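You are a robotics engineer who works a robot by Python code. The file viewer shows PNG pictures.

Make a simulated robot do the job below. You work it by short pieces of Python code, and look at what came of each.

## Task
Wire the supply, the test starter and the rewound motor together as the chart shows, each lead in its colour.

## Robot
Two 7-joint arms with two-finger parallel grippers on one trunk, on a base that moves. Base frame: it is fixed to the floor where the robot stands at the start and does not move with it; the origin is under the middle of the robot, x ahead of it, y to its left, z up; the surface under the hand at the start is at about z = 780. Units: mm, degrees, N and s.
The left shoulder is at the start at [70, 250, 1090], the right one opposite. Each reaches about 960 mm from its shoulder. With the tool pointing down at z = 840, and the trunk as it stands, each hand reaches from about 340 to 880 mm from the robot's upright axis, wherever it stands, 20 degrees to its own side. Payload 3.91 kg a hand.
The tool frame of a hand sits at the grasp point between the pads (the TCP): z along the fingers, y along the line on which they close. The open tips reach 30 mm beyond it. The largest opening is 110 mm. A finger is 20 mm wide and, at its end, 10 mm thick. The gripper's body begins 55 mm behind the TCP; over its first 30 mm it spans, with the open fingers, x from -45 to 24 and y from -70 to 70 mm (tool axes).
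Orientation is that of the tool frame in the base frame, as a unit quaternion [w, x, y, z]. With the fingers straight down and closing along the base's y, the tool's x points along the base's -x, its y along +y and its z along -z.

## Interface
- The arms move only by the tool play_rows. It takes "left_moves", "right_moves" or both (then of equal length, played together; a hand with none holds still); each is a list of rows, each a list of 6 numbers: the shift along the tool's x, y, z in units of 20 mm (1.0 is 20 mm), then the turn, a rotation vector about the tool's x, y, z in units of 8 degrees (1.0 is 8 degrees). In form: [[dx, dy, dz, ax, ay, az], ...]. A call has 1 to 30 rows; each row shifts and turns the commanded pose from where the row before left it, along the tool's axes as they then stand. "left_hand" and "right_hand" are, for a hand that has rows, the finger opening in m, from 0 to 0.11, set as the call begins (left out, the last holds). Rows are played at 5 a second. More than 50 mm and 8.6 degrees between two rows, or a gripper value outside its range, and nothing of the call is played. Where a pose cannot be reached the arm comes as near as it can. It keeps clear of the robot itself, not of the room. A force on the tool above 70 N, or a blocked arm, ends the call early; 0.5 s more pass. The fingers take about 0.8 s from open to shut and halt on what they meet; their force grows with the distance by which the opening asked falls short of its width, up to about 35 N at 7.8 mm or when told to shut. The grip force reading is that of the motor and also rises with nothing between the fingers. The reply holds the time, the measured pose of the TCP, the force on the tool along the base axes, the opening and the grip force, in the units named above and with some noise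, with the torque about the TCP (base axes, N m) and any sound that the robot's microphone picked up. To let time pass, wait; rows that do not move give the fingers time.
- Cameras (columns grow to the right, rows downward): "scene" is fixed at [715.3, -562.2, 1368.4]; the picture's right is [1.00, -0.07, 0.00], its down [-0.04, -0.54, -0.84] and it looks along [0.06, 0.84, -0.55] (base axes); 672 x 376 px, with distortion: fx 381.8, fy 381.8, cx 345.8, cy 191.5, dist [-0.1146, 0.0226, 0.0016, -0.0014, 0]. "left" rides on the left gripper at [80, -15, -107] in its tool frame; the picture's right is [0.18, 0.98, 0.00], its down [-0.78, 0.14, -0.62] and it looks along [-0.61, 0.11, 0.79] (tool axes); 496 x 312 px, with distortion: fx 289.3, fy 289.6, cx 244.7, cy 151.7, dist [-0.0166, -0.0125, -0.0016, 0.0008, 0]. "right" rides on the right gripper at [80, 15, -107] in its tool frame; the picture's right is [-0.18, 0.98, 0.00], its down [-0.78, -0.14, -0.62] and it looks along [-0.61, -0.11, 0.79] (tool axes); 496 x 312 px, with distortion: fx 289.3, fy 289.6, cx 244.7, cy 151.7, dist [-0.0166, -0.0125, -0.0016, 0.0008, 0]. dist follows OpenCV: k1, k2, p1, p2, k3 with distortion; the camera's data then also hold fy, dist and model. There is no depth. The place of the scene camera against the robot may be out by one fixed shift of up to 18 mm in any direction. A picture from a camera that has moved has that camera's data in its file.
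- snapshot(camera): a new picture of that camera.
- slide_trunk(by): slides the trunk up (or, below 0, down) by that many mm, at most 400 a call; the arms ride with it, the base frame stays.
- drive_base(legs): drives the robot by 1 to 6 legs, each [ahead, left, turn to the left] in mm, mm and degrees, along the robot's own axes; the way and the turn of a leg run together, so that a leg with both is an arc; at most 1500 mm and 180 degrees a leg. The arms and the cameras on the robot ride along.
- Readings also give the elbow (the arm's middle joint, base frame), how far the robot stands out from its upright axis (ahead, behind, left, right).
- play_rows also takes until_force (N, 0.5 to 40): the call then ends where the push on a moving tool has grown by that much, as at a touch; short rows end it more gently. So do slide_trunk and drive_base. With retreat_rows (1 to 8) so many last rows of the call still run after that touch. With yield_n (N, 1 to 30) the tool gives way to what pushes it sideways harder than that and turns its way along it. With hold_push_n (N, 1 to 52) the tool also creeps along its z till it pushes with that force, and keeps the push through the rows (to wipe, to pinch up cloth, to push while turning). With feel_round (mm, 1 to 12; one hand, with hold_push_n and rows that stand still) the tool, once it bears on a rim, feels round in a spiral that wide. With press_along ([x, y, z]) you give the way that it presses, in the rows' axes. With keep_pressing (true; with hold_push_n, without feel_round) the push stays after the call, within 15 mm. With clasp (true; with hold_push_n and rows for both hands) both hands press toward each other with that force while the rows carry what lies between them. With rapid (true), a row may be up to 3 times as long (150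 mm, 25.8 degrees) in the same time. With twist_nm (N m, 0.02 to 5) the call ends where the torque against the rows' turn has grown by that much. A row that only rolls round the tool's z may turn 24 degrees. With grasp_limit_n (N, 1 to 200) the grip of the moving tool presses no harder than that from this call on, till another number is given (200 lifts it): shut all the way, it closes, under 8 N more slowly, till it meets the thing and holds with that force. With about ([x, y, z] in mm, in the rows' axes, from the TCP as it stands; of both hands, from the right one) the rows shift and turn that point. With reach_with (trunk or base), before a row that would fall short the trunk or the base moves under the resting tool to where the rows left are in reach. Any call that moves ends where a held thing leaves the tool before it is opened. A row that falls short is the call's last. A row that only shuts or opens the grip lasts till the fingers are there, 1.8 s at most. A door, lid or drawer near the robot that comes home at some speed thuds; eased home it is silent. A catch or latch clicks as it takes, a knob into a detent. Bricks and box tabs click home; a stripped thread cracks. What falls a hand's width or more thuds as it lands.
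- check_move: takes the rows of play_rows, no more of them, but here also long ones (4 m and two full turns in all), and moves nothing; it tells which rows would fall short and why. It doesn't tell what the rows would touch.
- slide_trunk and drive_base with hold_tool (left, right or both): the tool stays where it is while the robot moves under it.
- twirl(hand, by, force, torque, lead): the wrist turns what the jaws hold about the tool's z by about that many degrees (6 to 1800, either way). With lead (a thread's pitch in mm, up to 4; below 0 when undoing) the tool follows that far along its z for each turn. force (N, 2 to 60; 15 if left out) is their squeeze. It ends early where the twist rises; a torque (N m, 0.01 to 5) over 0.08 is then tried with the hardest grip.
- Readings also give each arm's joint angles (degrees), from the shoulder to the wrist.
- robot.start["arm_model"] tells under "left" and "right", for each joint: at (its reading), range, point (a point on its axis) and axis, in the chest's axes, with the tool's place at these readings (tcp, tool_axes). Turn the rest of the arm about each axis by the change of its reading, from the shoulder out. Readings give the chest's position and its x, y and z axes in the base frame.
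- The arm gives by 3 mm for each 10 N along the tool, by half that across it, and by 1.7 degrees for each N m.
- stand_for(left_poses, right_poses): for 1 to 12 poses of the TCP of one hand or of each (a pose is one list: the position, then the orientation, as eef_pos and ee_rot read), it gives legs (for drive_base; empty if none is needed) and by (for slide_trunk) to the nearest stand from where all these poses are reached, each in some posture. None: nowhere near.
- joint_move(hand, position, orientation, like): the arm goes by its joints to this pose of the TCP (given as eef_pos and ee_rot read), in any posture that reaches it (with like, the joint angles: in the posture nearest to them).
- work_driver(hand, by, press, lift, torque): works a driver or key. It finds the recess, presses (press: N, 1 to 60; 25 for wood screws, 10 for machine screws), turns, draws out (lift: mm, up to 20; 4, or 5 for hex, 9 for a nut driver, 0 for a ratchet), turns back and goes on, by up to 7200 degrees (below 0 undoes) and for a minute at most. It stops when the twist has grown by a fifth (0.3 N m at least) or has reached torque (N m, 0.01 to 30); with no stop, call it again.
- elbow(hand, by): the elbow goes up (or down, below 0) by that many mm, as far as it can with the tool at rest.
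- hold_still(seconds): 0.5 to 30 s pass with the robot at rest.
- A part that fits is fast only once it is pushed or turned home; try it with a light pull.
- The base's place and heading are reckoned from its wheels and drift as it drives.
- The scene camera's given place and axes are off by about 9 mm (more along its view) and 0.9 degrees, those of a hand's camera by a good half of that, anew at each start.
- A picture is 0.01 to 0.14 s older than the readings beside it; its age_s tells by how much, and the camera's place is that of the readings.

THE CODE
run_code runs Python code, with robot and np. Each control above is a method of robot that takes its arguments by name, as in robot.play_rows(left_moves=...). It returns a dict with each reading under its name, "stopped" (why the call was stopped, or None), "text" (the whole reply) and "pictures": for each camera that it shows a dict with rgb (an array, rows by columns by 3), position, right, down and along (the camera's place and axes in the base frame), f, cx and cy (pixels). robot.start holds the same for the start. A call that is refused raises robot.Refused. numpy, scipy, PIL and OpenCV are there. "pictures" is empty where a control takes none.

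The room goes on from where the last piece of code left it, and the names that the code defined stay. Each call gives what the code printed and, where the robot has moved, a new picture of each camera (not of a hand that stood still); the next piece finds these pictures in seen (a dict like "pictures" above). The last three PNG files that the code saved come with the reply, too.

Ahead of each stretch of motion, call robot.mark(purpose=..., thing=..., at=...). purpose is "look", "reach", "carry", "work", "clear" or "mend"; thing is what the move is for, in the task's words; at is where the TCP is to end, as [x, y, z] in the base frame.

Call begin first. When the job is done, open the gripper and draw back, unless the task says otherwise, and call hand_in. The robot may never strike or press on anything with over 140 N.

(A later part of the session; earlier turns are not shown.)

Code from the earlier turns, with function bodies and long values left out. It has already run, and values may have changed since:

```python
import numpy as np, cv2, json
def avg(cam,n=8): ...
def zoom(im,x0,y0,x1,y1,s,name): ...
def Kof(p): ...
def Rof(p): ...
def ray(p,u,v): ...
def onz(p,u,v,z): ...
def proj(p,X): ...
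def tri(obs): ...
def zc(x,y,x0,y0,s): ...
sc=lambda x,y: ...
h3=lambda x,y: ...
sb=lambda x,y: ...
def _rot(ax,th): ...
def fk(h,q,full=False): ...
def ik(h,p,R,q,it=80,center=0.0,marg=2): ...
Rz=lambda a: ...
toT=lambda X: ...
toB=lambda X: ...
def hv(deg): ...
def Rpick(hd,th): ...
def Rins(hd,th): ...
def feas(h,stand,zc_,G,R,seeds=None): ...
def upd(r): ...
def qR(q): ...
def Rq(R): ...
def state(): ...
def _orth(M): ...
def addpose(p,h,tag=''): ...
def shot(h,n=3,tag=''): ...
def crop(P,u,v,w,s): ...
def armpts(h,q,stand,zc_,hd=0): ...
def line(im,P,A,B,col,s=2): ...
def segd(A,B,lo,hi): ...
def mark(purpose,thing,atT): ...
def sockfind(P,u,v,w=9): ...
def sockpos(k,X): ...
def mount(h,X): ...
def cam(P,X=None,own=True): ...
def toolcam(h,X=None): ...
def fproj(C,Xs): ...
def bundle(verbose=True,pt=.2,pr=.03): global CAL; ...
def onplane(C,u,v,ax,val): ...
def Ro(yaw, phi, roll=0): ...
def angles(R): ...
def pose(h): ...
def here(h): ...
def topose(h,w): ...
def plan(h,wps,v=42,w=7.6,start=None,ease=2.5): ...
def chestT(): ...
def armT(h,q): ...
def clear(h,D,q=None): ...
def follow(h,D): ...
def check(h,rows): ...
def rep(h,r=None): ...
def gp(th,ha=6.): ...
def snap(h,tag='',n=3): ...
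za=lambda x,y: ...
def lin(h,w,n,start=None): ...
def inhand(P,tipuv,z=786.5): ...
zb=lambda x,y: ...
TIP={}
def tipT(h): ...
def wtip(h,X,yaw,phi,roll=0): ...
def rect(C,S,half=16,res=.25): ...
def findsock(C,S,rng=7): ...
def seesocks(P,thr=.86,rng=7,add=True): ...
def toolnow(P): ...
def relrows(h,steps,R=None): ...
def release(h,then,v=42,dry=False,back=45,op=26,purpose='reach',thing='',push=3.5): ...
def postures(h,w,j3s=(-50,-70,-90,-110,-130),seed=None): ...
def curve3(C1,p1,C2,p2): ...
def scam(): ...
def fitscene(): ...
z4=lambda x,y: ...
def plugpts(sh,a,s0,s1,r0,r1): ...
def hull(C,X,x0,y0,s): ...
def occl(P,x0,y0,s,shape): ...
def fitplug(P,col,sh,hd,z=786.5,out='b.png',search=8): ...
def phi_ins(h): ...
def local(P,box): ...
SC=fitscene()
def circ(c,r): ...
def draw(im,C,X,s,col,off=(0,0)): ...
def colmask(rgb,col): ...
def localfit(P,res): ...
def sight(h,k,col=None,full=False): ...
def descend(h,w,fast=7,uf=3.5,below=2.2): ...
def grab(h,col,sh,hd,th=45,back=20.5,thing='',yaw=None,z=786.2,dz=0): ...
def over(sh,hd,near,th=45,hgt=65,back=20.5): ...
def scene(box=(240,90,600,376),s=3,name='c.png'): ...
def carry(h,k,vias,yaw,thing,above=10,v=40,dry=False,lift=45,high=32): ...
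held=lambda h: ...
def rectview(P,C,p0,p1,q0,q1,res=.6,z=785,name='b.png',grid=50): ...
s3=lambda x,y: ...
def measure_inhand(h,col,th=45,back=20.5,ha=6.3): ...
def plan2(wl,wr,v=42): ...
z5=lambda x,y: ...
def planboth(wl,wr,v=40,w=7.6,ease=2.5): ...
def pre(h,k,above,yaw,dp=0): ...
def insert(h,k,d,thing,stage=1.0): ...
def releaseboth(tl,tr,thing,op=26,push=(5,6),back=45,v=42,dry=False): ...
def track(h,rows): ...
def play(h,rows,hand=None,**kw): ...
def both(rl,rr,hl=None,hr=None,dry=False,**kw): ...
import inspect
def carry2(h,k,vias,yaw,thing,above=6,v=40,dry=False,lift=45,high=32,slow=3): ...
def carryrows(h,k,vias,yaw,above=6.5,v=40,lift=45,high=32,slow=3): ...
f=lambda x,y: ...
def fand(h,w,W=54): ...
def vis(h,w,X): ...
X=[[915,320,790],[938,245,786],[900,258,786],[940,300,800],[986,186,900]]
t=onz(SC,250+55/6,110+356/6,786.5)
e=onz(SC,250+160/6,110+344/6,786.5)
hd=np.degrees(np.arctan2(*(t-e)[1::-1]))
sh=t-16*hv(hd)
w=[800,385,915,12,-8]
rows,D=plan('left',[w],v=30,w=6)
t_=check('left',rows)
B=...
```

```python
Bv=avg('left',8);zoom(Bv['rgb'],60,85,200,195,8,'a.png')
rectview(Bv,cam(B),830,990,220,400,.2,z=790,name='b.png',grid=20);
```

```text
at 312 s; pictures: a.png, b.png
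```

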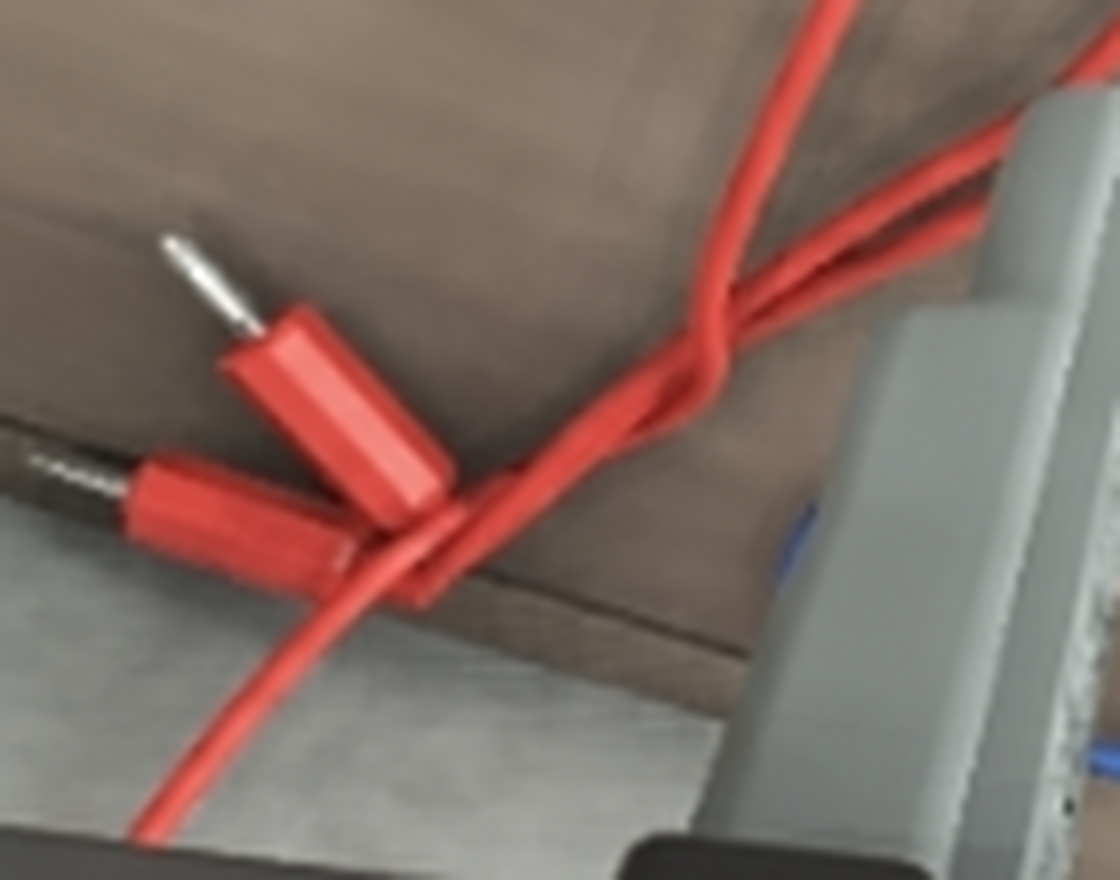

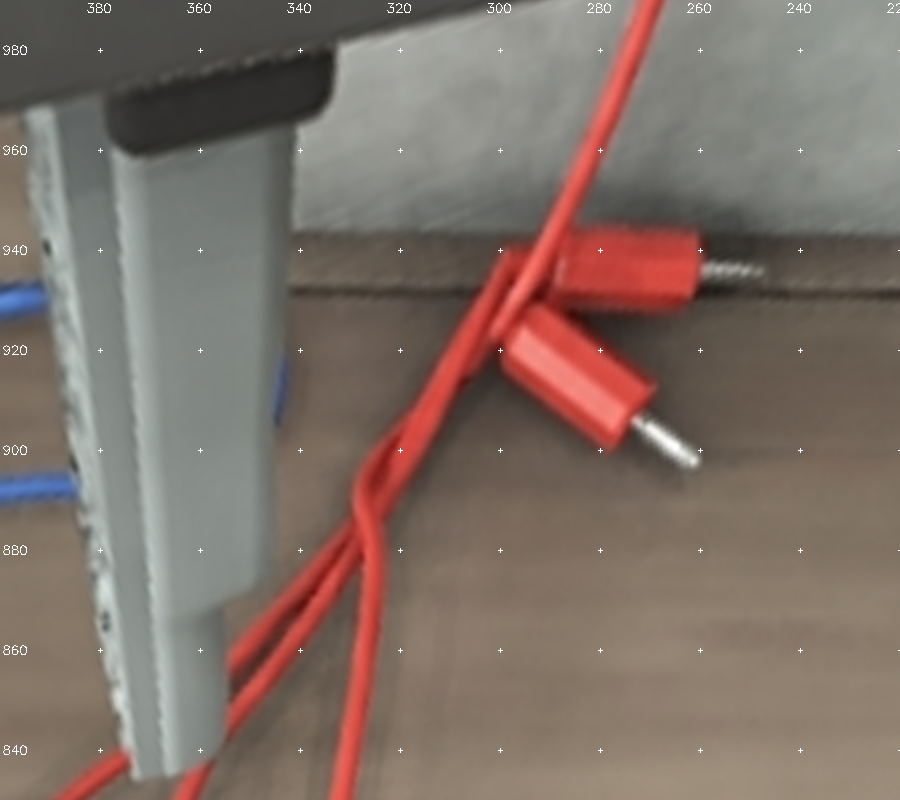

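```python
w=over(sh,hd,0,hgt=58);rows,D=plan('left',[[715,352,885,2,-30],w]);print(len(rows),follow('left',D),check('left',rows))
mark('reach','red lead, second plug',topose('left',D[-1])[0]);r=play('left',rows);rep('left',r)
B=snap('left');sh,hd,q=fitplug(B,'red',sh,hd,search=8)
```

```text
8 ([29.0, 46.0, -94.0, 99.0, 75.0, -79.0, 53.0], np.float64(0.0), 'forearm-motor', 426) every row is in reach
   ["left joints allow a turn about the tool's z of: [220.0, -120.0]"]
left at [653.5 340.4 842.6  -3.9 -45.   -0.1] F [ 1.4 -0.2  0.7] open 25.3 grip 0.0 q [30, 46, -95, 99, 75, -78, 54] elb [ 712.  615. 1221.] t 314.0
plug shoulder [629.1 346.5 786.5] heading 178.3 fit 0.75
at 314 s; pictures: scene, left, b.png
```

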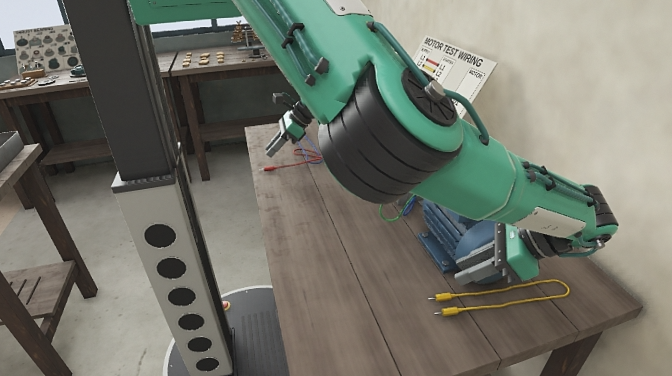

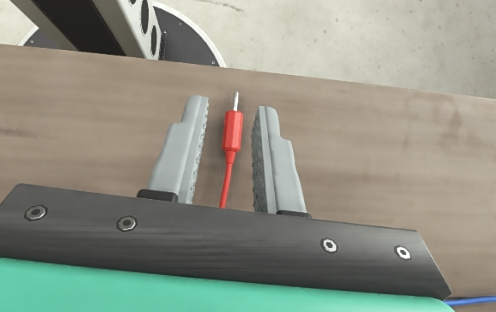

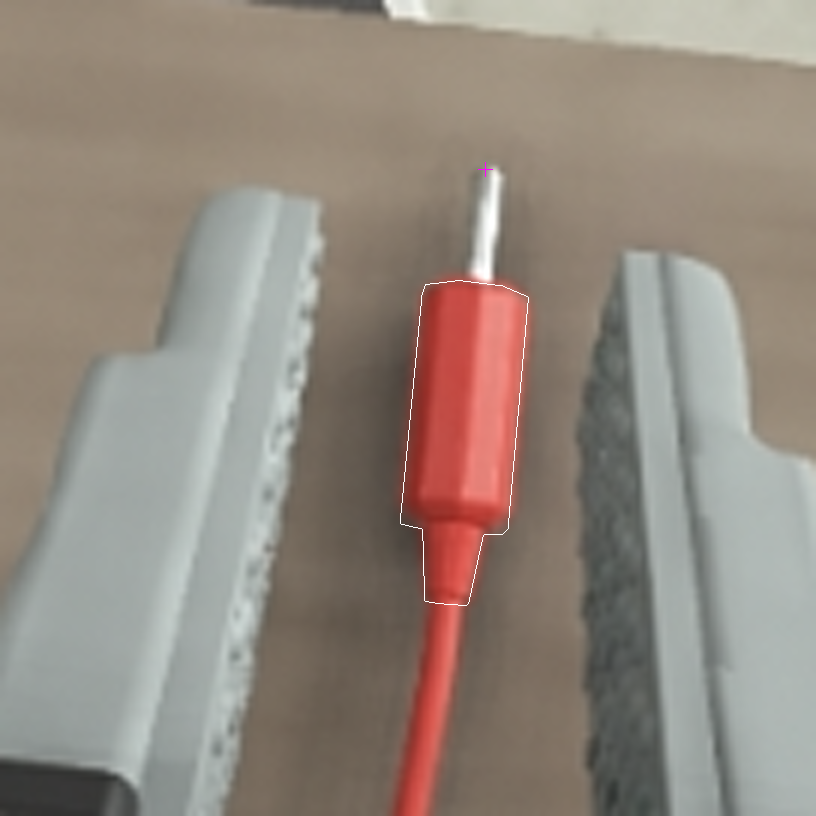

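```python
P=grab('left','red',sh,hd,thing='red lead, second plug')
if P is not None:
    vias=[[690,190,850,8,-40],[790,20,930,0,-15],[890,-75,1015,-9,22]]
    D=carry2('left','U1',vias,-12,'',dry=True,lift=35);print(np.linalg.norm(D[:,:3]-[986,186,900],axis=1).round(0))
```

```text
touch [648.4 343.1 786.6  -1.7 -45.3   0.1] [ 0.7  0.4 -0.1]
   ["left joints allow a turn about the tool's z of: [220.0, -120.0]"]
left at [648.1 342.9 786.5  -1.7 -45.3   0.1] F [0.7 0.3 0. ] open 11.5 grip 34.8 q [26, 42, -94, 88, 75, -74, 49] elb [ 704.  593. 1192.] t 317.7
plug shoulder [627.1 342.6 786.6] heading 179.5 fit 0.77
tip in tool [20.5 -1.3 51.8] nominal [20.2  0.  51.4] axis [0.703, -0.02, 0.711] opening 11.5
25 {'table': 35} ([57.0, -4.0, -108.0, 88.0, 11.0, -81.0, 100.0], np.float64(0.0), 'forearm-motor', 228) every row is in reach
[389. 386. 377. 354. 334. 316. 301. 287. 274. 265. 259. 258. 260. 268. 278. 288. 296. 301. 303. 305. 310. 302. 298.]
at 318 s; pictures: scene, left, b.png
```

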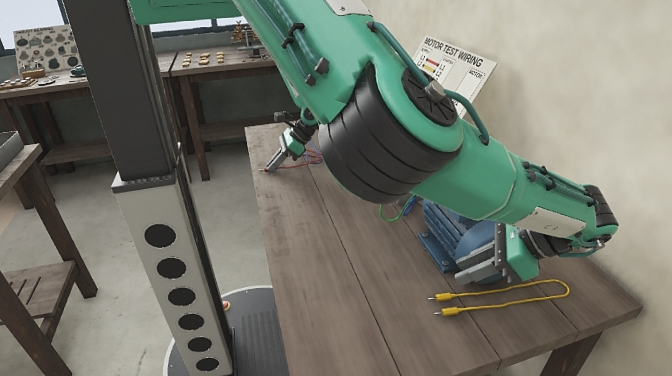

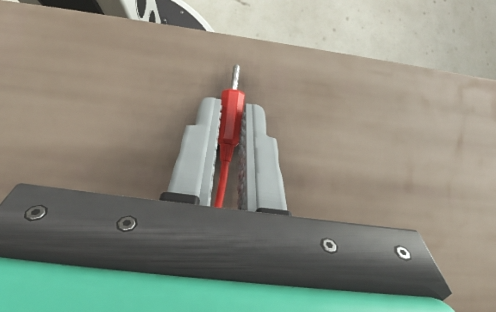

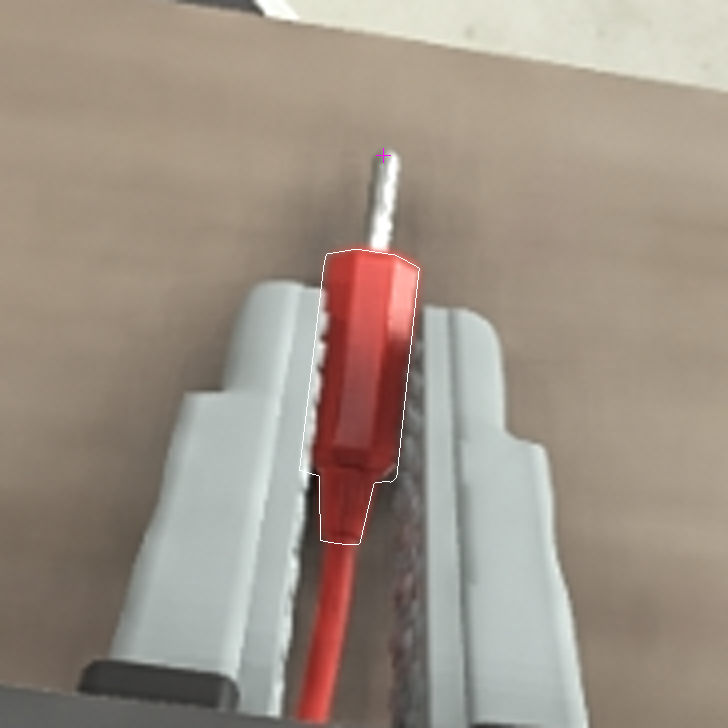

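```python
TIP['left'][1]=-.3
r=carry2('left','U1',vias,-12,'red lead to motor U1',lift=35,v=34,above=6.5)
d=sight('left','U1')
S=scene((250,110,470,260),4)
```

```text
27 {'table': 35} ([57.0, -4.0, -108.0, 88.0, 11.0, -81.0, 100.0], np.float64(0.0), 'forearm-motor', 227) every row is in reach
   ["left joints allow a turn about the tool's z of: [300.0, -110.0]"]
left at [988.4 -91.7 996.5 -11.8  44.9   0.3] F [-0.3 -0.5 -1.3] open 11.4 grip 34.4 q [56, -4, -108, 87, 10, -80, 100] elb [ 889.  291. 1244.] t 324.3
  U1 [236.88, 55.09] 0.97 [-0.2  0.5];  W1 [120.95, 45.98] 0.78 [-0.4  0.2];
rms 0.01 socket-tip [-2.2 -0.6 -5.3] axis tilt [0.2 0.2] pose corr [-0.03, -0.47, 0.1, -0.01, -0.0, -0.0]
at 324 s; pictures: scene, left, a.png, c.png
```

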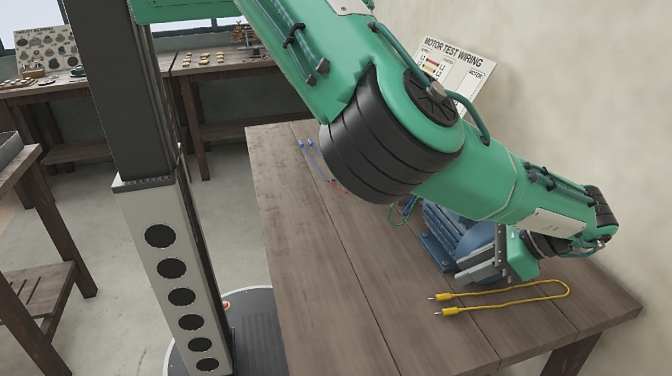

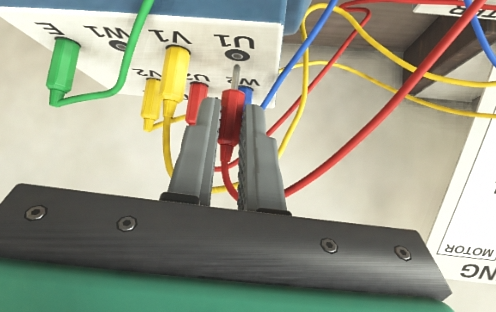

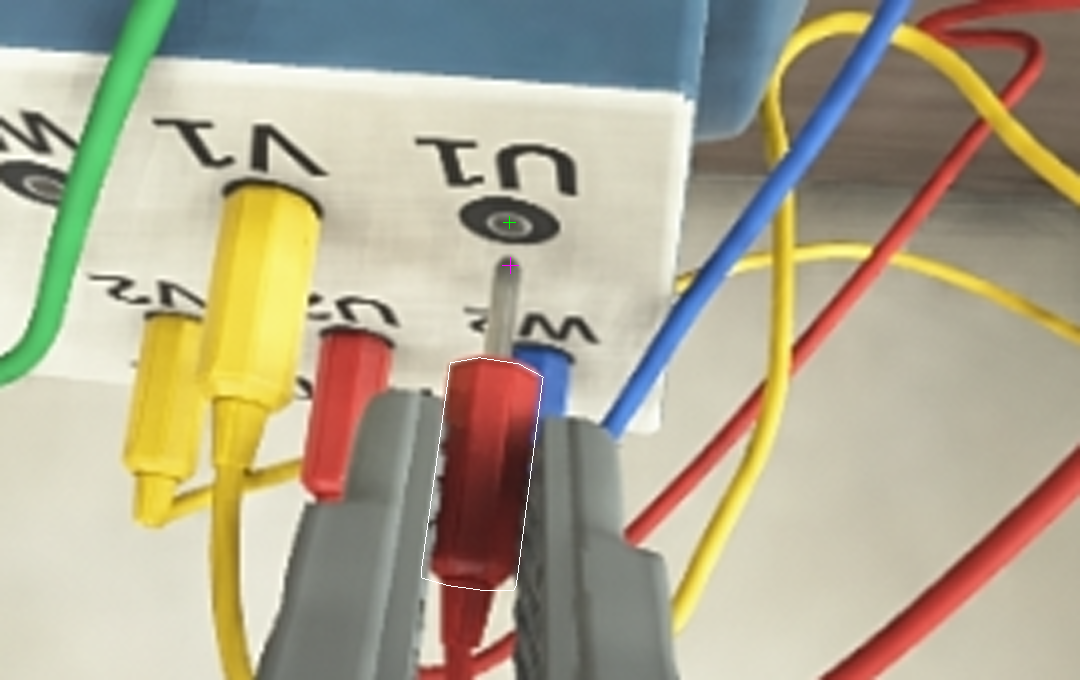

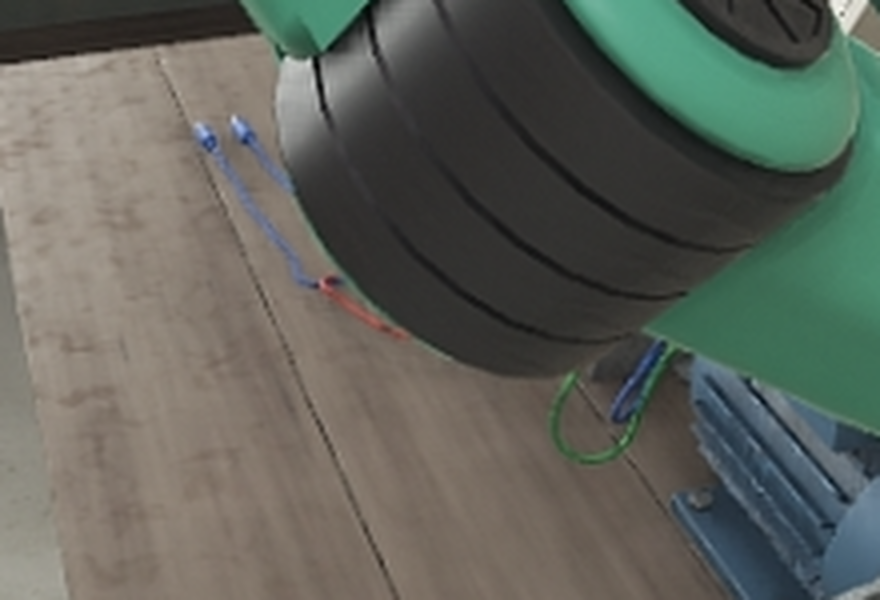

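```python
ok=insert('left','U1',d*[.85,.85,1],'red plug into motor U1',stage=2.5)
```

```text
started [-0.8  0.5 -5.8] F [0.2 1.5 2.8] False
   ["left joints allow a turn about the tool's z of: [300.0, -110.0]", 'heard: snap']
left at [985.4 -92.3 976.9 -11.7  46.    0.3] F [-1.   3.9 21.5] open 11.4 grip 34.4 q [54, -5, -110, 84, 7, -79, 102] elb [ 884.  286. 1238.] t 327.3
  W1 [117.55, 80.73] 0.8 [ 2.9 -2. ];
socket-tip [ 0.1 -0.4 14.2] axis tilt [1.4 0. ] pose corr [0.0, 0.0, 0.0, 0.0, 0.0, 0.0]
SEATED depth 14.2 snap True
at 327 s; pictures: scene, left, a.png
```

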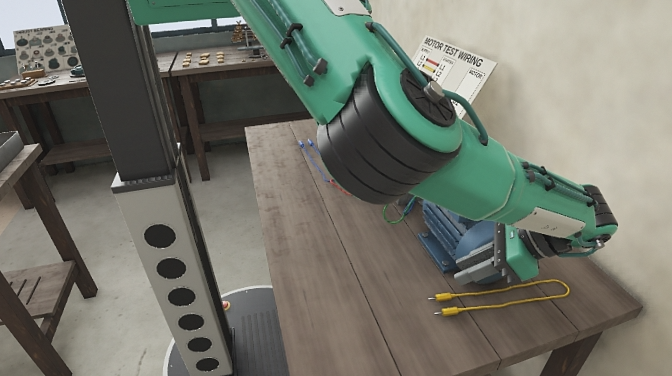

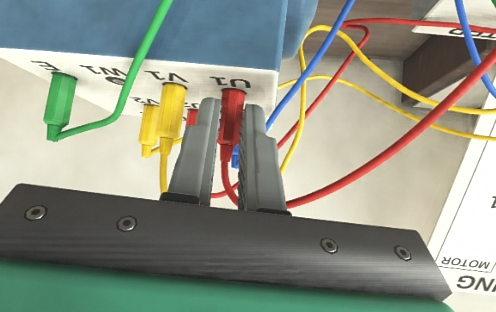

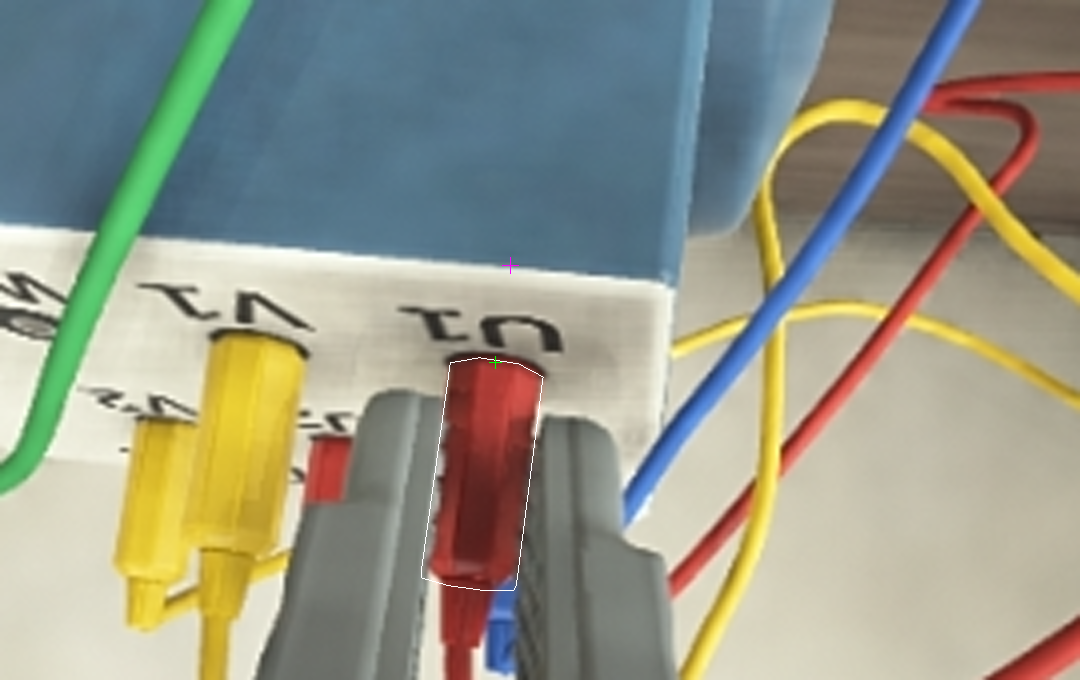

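```python
X=[[900,50,800],[930,0,790],[940,150,830],[810,200,785],[860,100,785]]
for w in ([810,150,940,0,-8],[800,170,930,10,-8],[810,170,950,0,-10]):print(w,vis('left',w,X))
then=[[865,-40,1050,-10,22],[805,170,945,5,-9]]
release('left',then,dry=True,push=5.5)
```

```text
[810, 150, 940, 0, -8] [[128, 134], [87, 146], [213, 191], [280, 71], [179, 101]]
[800, 170, 930, 10, -8] [[89, 122], [43, 128], [171, 195], [256, 85], [149, 97]]
[810, 170, 950, 0, -10] [[111, 132], [72, 146], [195, 189], [259, 71], [162, 101]]
13 {} ([43.0, 32.0, -92.0, 115.0, 51.0, -83.0, 91.0], np.float64(0.0), 'forearm-motor', 211) every row is in reach
at 327 s; pictures: scene
```

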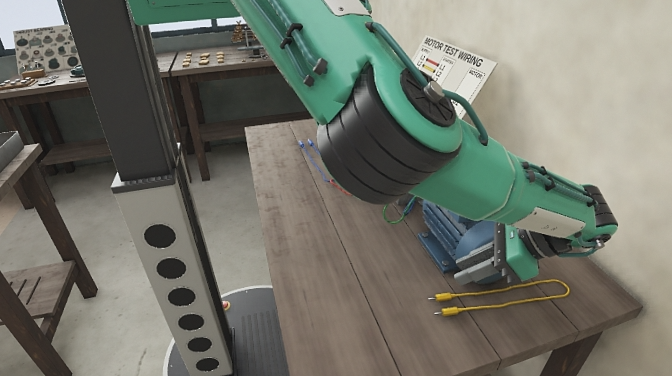

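```python
then=[[865,-40,1050,-10,22],[812,185,945,3,-4]]
r=release('left',then,push=5.5,op=25,thing=('red plug in motor U1','second red lead'))
B=snap('left');Bv=avg('left',5);zoom(Bv['rgb'],0,0,300,220,4,'a.png');rectview(Bv,cam(B),720,980,-60,560,.55,name='b.png');
```

```text
13 {} ([44.0, 34.0, -95.0, 117.0, 46.0, -82.0, 91.0], np.float64(0.0), 'forearm-motor', 211) every row is in reach
   ["left joints allow a turn about the tool's z of: [290.0, -150.0]"]
left at [810.5 187.  942.9   2.8  -5.1   0.4] F [ 0.7  0.3 -0.7] open 25.4 grip 0.1 q [44, 34, -96, 117, 46, -82, 92] elb [ 804.  550. 1227.] t 331.8
at 332 s; pictures: scene, left, a.png, b.png
```

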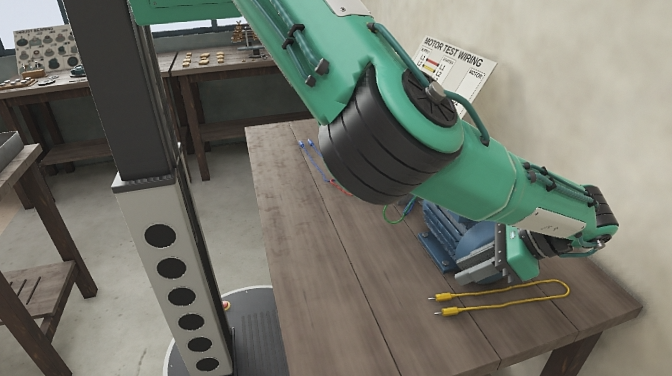

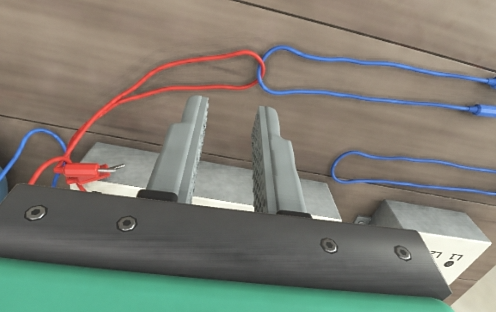

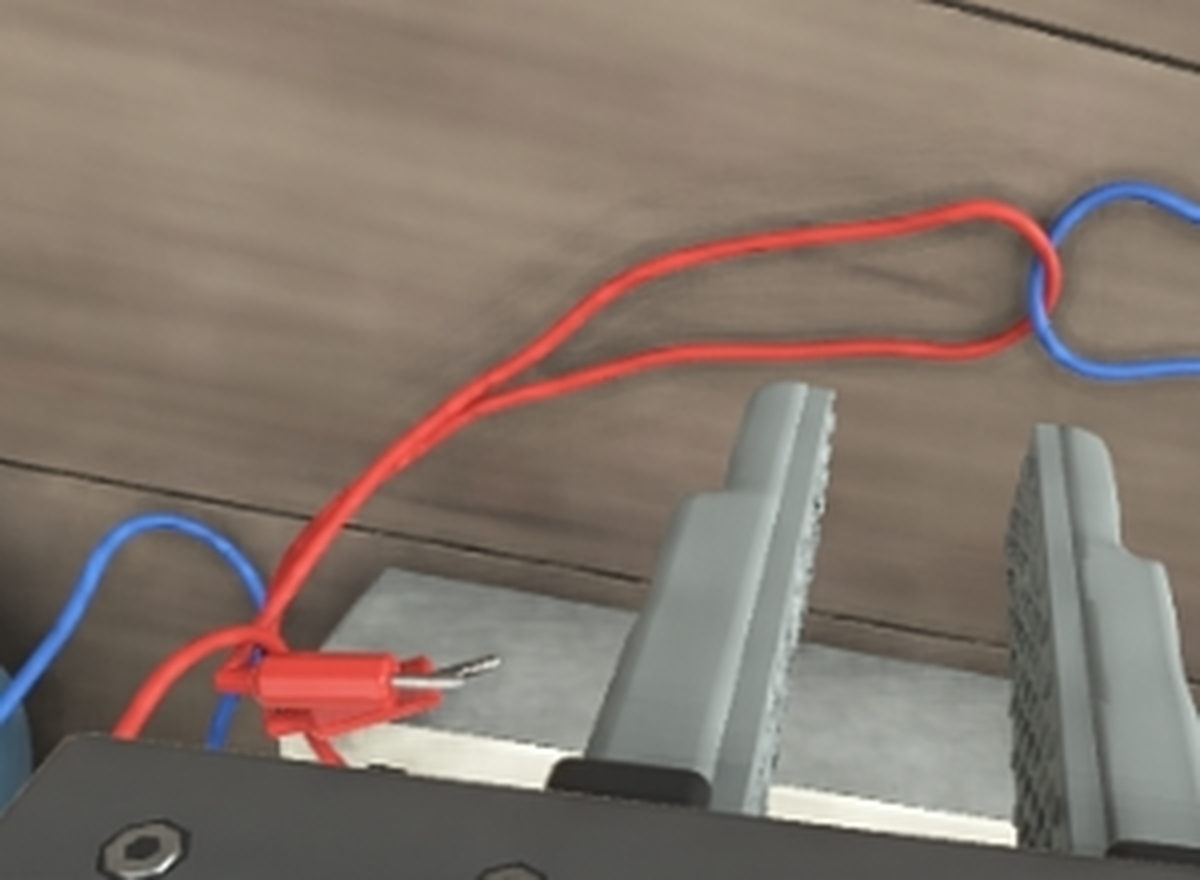

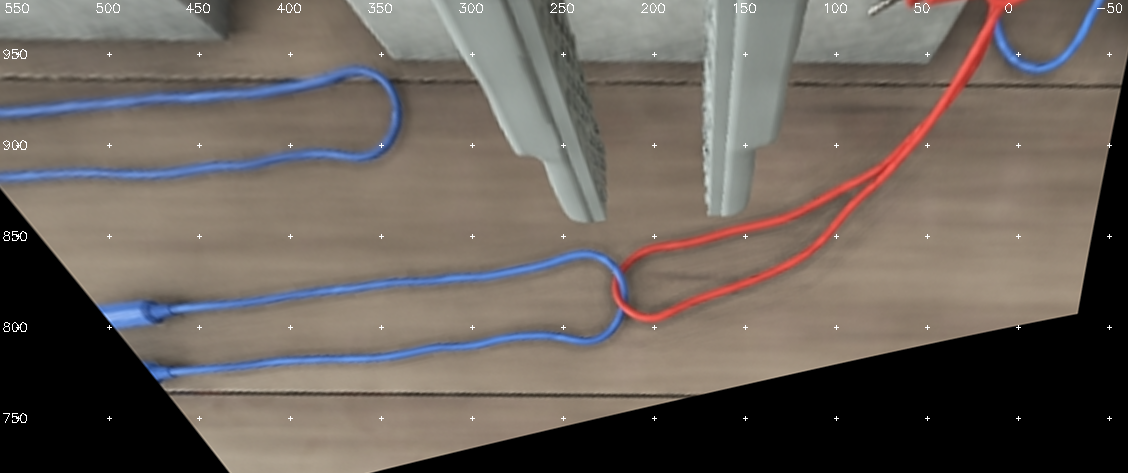

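```python
C=cam(B)
for z in(783,800,820):print(z,[onz(C,x/4,y/4,z).round(0).tolist() for x,y in((600,295),(600,372),(540,347),(540,390),(470,400),(380,475),(270,620))])
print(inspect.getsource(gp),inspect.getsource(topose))
for a,b in(([858,100,786,-55,10],[665,125,800,-70,5]),):
    rows,D=plan('left',[np.r_[a,0]+[0,0,60,0,0,0],a,b]);print(len(rows),clear('left',D),follow('left',D),check('left',rows))
```

```text
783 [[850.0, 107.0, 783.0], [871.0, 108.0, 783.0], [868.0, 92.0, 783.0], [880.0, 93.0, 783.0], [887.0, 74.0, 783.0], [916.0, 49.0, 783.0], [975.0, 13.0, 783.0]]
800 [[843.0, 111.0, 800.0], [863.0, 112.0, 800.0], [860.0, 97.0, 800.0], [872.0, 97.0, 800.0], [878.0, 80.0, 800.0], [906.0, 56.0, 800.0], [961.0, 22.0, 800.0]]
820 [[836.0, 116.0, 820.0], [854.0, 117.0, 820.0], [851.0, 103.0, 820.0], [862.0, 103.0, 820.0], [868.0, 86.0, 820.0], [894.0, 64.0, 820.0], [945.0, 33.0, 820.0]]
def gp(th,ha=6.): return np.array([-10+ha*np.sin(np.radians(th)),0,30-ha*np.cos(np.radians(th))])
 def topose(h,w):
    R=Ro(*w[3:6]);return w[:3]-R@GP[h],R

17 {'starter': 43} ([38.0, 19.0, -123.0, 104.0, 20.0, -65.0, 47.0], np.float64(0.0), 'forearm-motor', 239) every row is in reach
at 332 s; pictures: scene
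```

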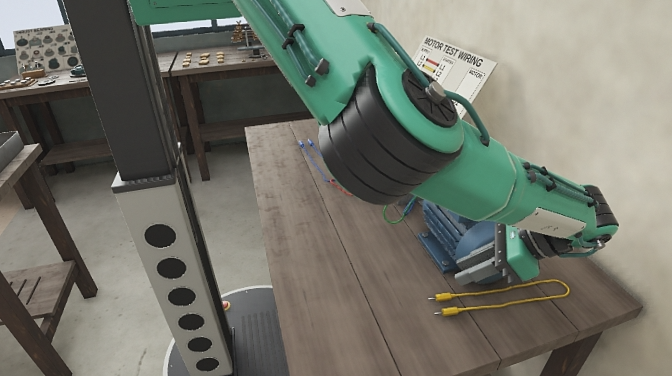

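```python
w=np.array([862,102,835,-50,7,0.]);rows,D=plan('left',[w],v=30);print(len(rows),clear('left',D),follow('left',D))
mark('mend','second red lead, hooked on the A1-U1 lead',topose('left',w)[0]);r=play('left',rows,hand=42);rep('left',r)
B0=B;B=snap('left');zoom(B['rgb'],100,0,400,220,4,'a.png')
```

```text
10 {} ([49.0, 20.0, -110.0, 95.0, 38.0, -60.0, 46.0], np.float64(0.0), 'forearm-motor', 242)
   ["left joints allow a turn about the tool's z of: [250.0, -190.0]"]
left at [866.2 100.  833.9 -50.    7.    0. ] F [-0.3 -0.3 -0.1] open 42.5 grip 0.0 q [48, 19, -110, 94, 38, -60, 46] elb [ 848.  456. 1211.] t 334.3
at 334 s; pictures: scene, left, a.png
```

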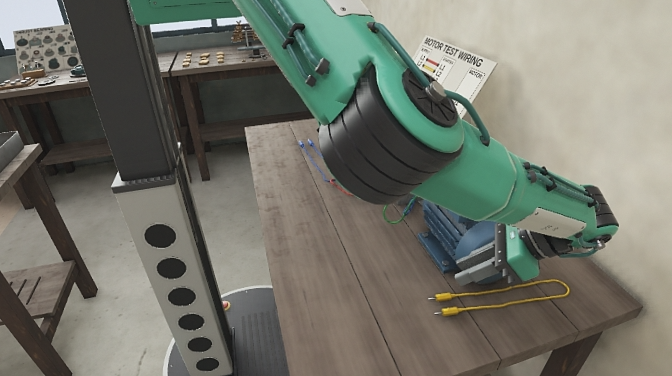

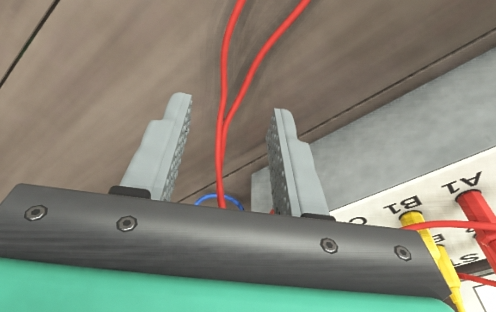

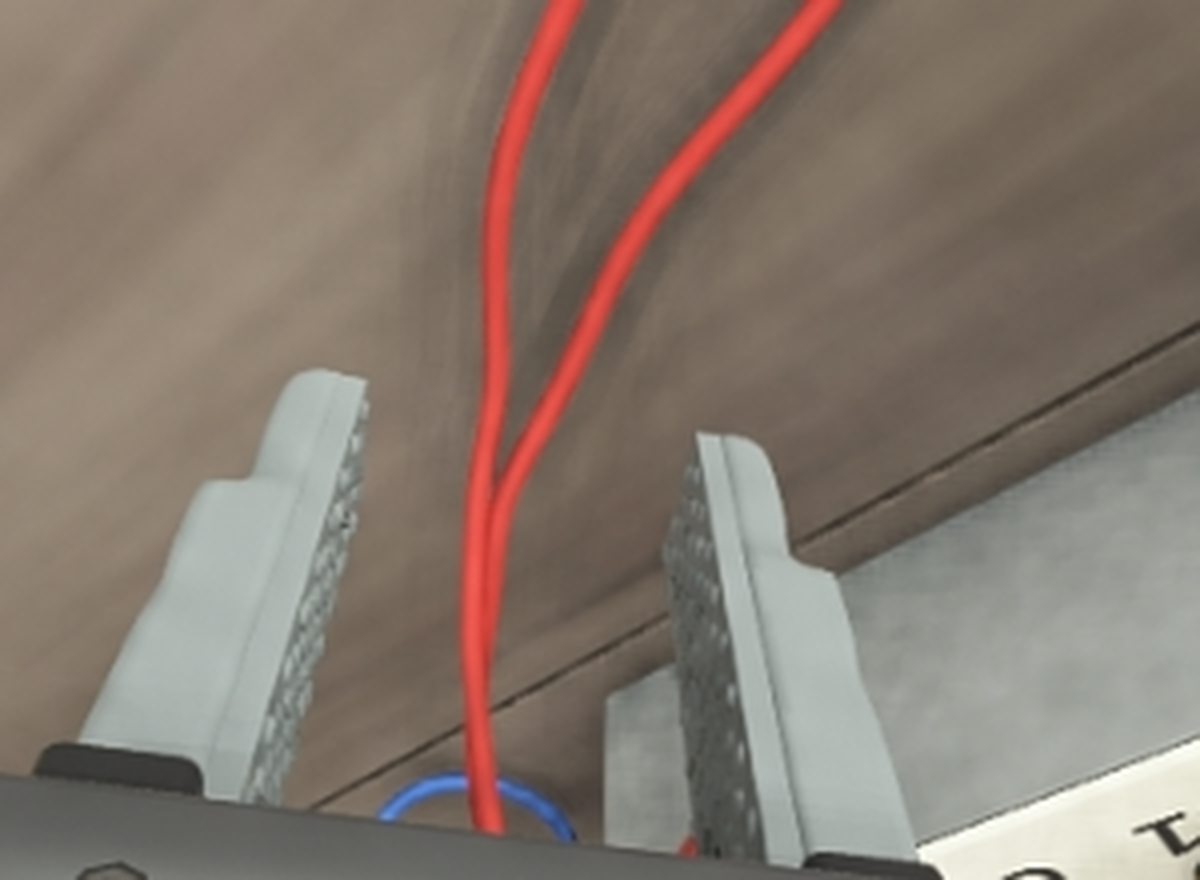

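```python
C=cam(B)
for z in(783,795,810):print(z,[onz(C,100+x/4,y/4,z).round(0).tolist() for x,y in((530,70),(495,230),(490,420),(740,100),(630,240),(520,460))])
w=np.array([866,96,788,-50,7,0.]);mark('mend','second red lead, hooked on the A1-U1 lead',topose('left',w)[0])
r=descend('left',w);print(r['stopped'],here('left'))
r=play('left',[[0]*6]*4,hand=0);rep('left',r)
```

```text
783 [[835.0, 127.0, 783.0], [850.0, 106.0, 783.0], [877.0, 80.0, 783.0], [858.0, 148.0, 783.0], [865.0, 122.0, 783.0], [887.0, 79.0, 783.0]]
795 [[832.0, 130.0, 795.0], [846.0, 111.0, 795.0], [871.0, 87.0, 795.0], [853.0, 149.0, 795.0], [860.0, 125.0, 795.0], [880.0, 85.0, 795.0]]
810 [[829.0, 134.0, 810.0], [841.0, 117.0, 810.0], [863.0, 95.0, 810.0], [848.0, 152.0, 810.0], [854.0, 130.0, 810.0], [872.0, 94.0, 810.0]]
stopped in row 4 (left hand): the force on the tool changed by as much as was asked; the commanded pose now lies on the row's line, as far along as the tool got [864.4  94.5 786.6 -49.9   6.8   0. ]
   ["left joints allow a turn about the tool's z of: [240.0, -190.0]"]
left at [863.7  95.3 786.5 -50.    7.1   0.3] F [0.9 1.8 0.9] open 3.1 grip 35.2 q [44, 16, -111, 85, 36, -56, 45] elb [ 833.  434. 1190.] t 338.1
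at 338 s; pictures: scene, left
```

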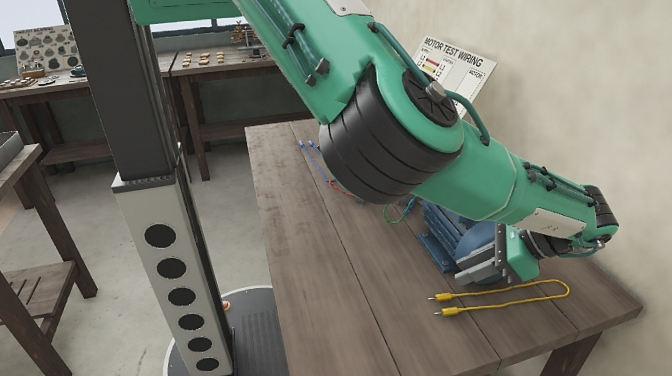

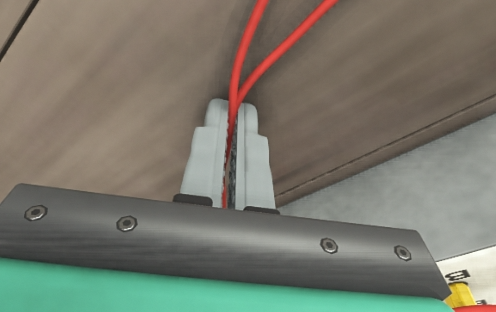

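```python
w=here('left');rows,D=plan('left',[[845,96,795,-50,7],[795,100,798,-53,7]],v=24);mark('mend','second red lead, draw it off the A1-U1 lead',topose('left',np.array([690,115,798,-62,7,0]))[0])
r=play('left',rows);rep('left',r)
if not r['stopped']:
    rows,D=lin('left',np.array([690,115,798,-62,7,0.]),14,start=D[-1]);r=play('left',rows,until_force=6);rep('left',r)
S=scene((270,130,450,260),5)
```

```text
["left joints allow a turn about the tool's z of: [250.0, -200.0]"]
left at [795.5  99.1 797.2 -53.1   6.8  -0.3] F [ 0.6  0.1 -0.3] open 3.2 grip 34.9 q [42, 18, -113, 94, 30, -60, 49] elb [ 818.  452. 1183.] t 339.5
   ["left joints allow a turn about the tool's z of: [250.0, -210.0]"]
left at [688.8 114.3 799.7 -61.8   6.9  -0.2] F [-0.2  0.7  0.8] open 3.2 grip 35.4 q [37, 20, -119, 102, 19, -64, 52] elb [ 786.  458. 1162.] t 344.3
at 345 s; pictures: scene, left, c.png
```

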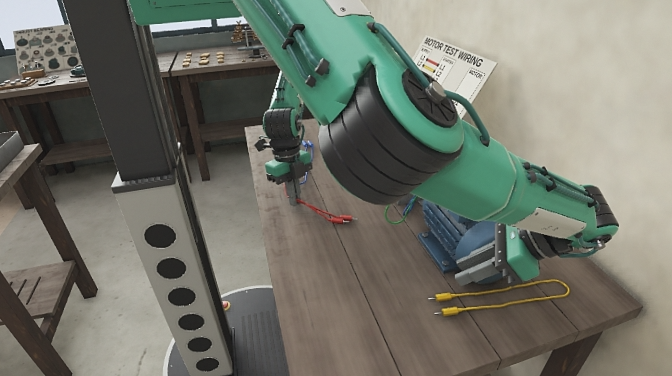

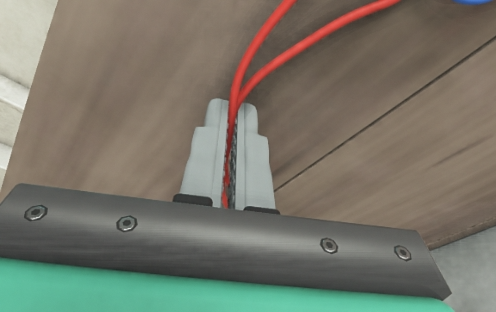

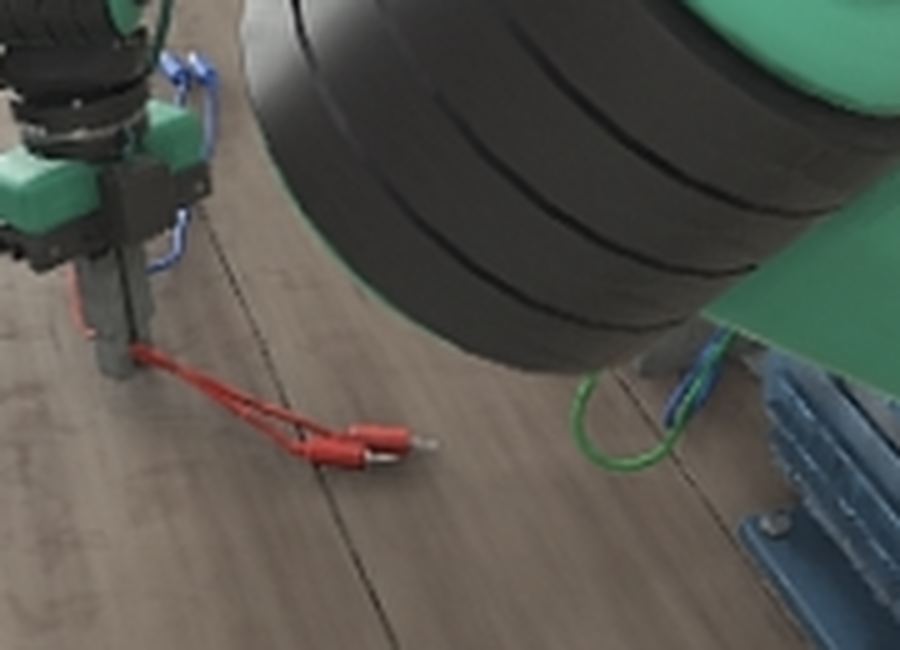

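```python
for uv in((302,184),(304,143.5),(310,143.5),(343,221.5),(352,217.5)):print(onz(SC,*uv,785).round(0))
rows,D=plan('left',[[705,160,796,-80,5],[738,205,790,-97,3]],v=18,w=6);print(len(rows),follow('left',D),check('left',rows))
mark('mend','second red lead, lay it out',topose('left',D[-1])[0]);r=play('left',rows);rep('left',r)
S=scene((270,130,450,260),5)
```

```text
[725. 219. 785.]
[785. 485. 785.]
[805. 478. 785.]
[788.  13. 785.]
[814.  22. 785.]
9 ([53.0, 23.0, -134.0, 102.0, 29.0, -51.0, 20.0], np.float64(0.0), 'forearm-motor', 353) every row is in reach
   ["left joints allow a turn about the tool's z of: [200.0, -260.0]"]
left at [741.  205.7 788.9 -97.1   3.    0.1] F [ 0.1  0.8 -0.1] open 3.1 grip 35.1 q [47, 27, -125, 101, 28, -54, 11] elb [ 824.  513. 1217.] t 348.7
at 349 s; pictures: scene, left, c.png
```

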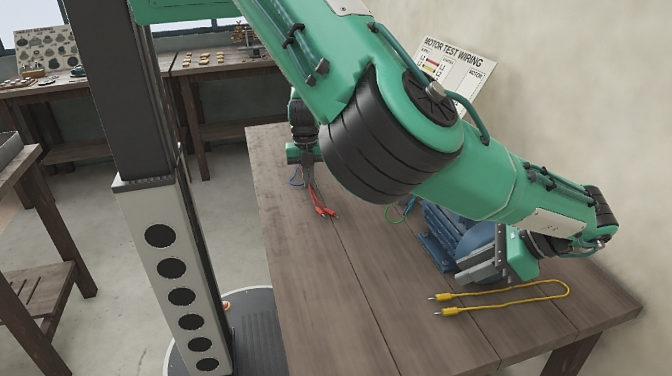

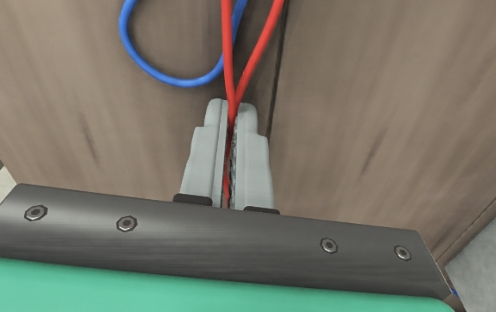

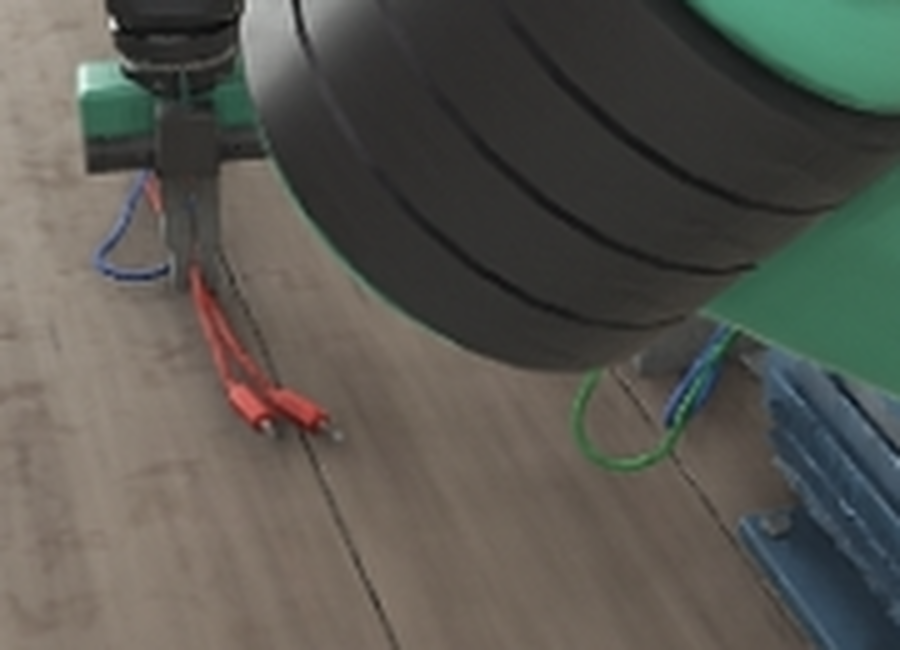

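```python
mark('clear','second red lead',pose('left')[0]+[0,0,3]);w=here('left')
r=play('left',lin('left',w+[0,0,2,0,0,0],2)[0],hand=25)
sh,hd=np.array([879,631,786.5]),93.;w2=over(sh,hd,-90,hgt=60)
rows,D=plan('left',[w+[0,5,60,0,0,0],[805,420,885,-92,-25],w2]);print(len(rows),clear('left',D),follow('left',D),check('left',rows))
rows2,D2=plan('left',[w2-[0,0,60,0,0,0]],start=w2);print(clear('left',D2),follow('left',np.r_[D,D2]),check('left',rows+rows2))
```

```text
14 {'supply': 41} ([64.0, 45.0, -136.0, 88.0, 45.0, -73.0, -7.0], np.float64(0.0), 'forearm-motor', 360) every row is in reach
{'supply': 20, 'table': 35} ([56.0, 39.0, -135.0, 76.0, 46.0, -67.0, -7.0], np.float64(0.0), 'forearm-motor', 360) every row is in reach
at 350 s; pictures: scene, left
```

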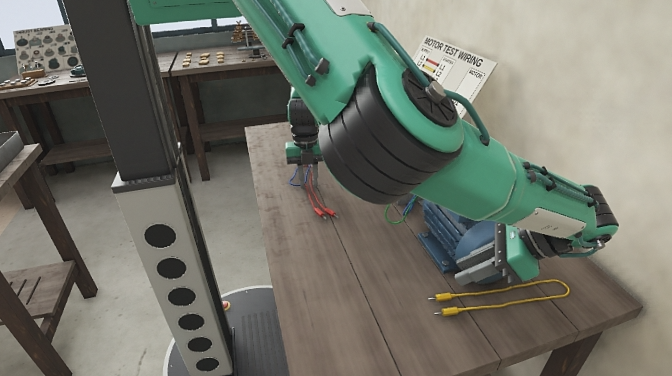

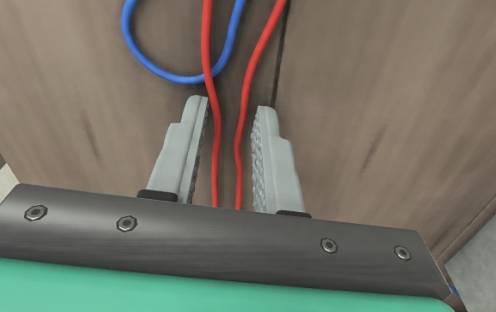

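```python
mark('reach','blue lead, first plug',topose('left',w2)[0]);r=play('left',rows);rep('left',r)
B=snap('left');sh,hd,q=fitplug(B,'blue',sh,hd,search=6)
S=scene((270,110,420,240),6)
```

```text
["left joints allow a turn about the tool's z of: [170.0, -270.0]"]
left at [879.5 610.4 846.5 -87.1 -44.7  -0.1] F [ 0.2 -0.1  0.1] open 25.3 grip 0.0 q [55, 50, -122, 88, 38, -78, -12] elb [ 785.  639. 1309.] t 353.1
plug shoulder [876.9 626.8 786.5] heading 95.6 fit 0.94
at 353 s; pictures: scene, left, b.png, c.png
```

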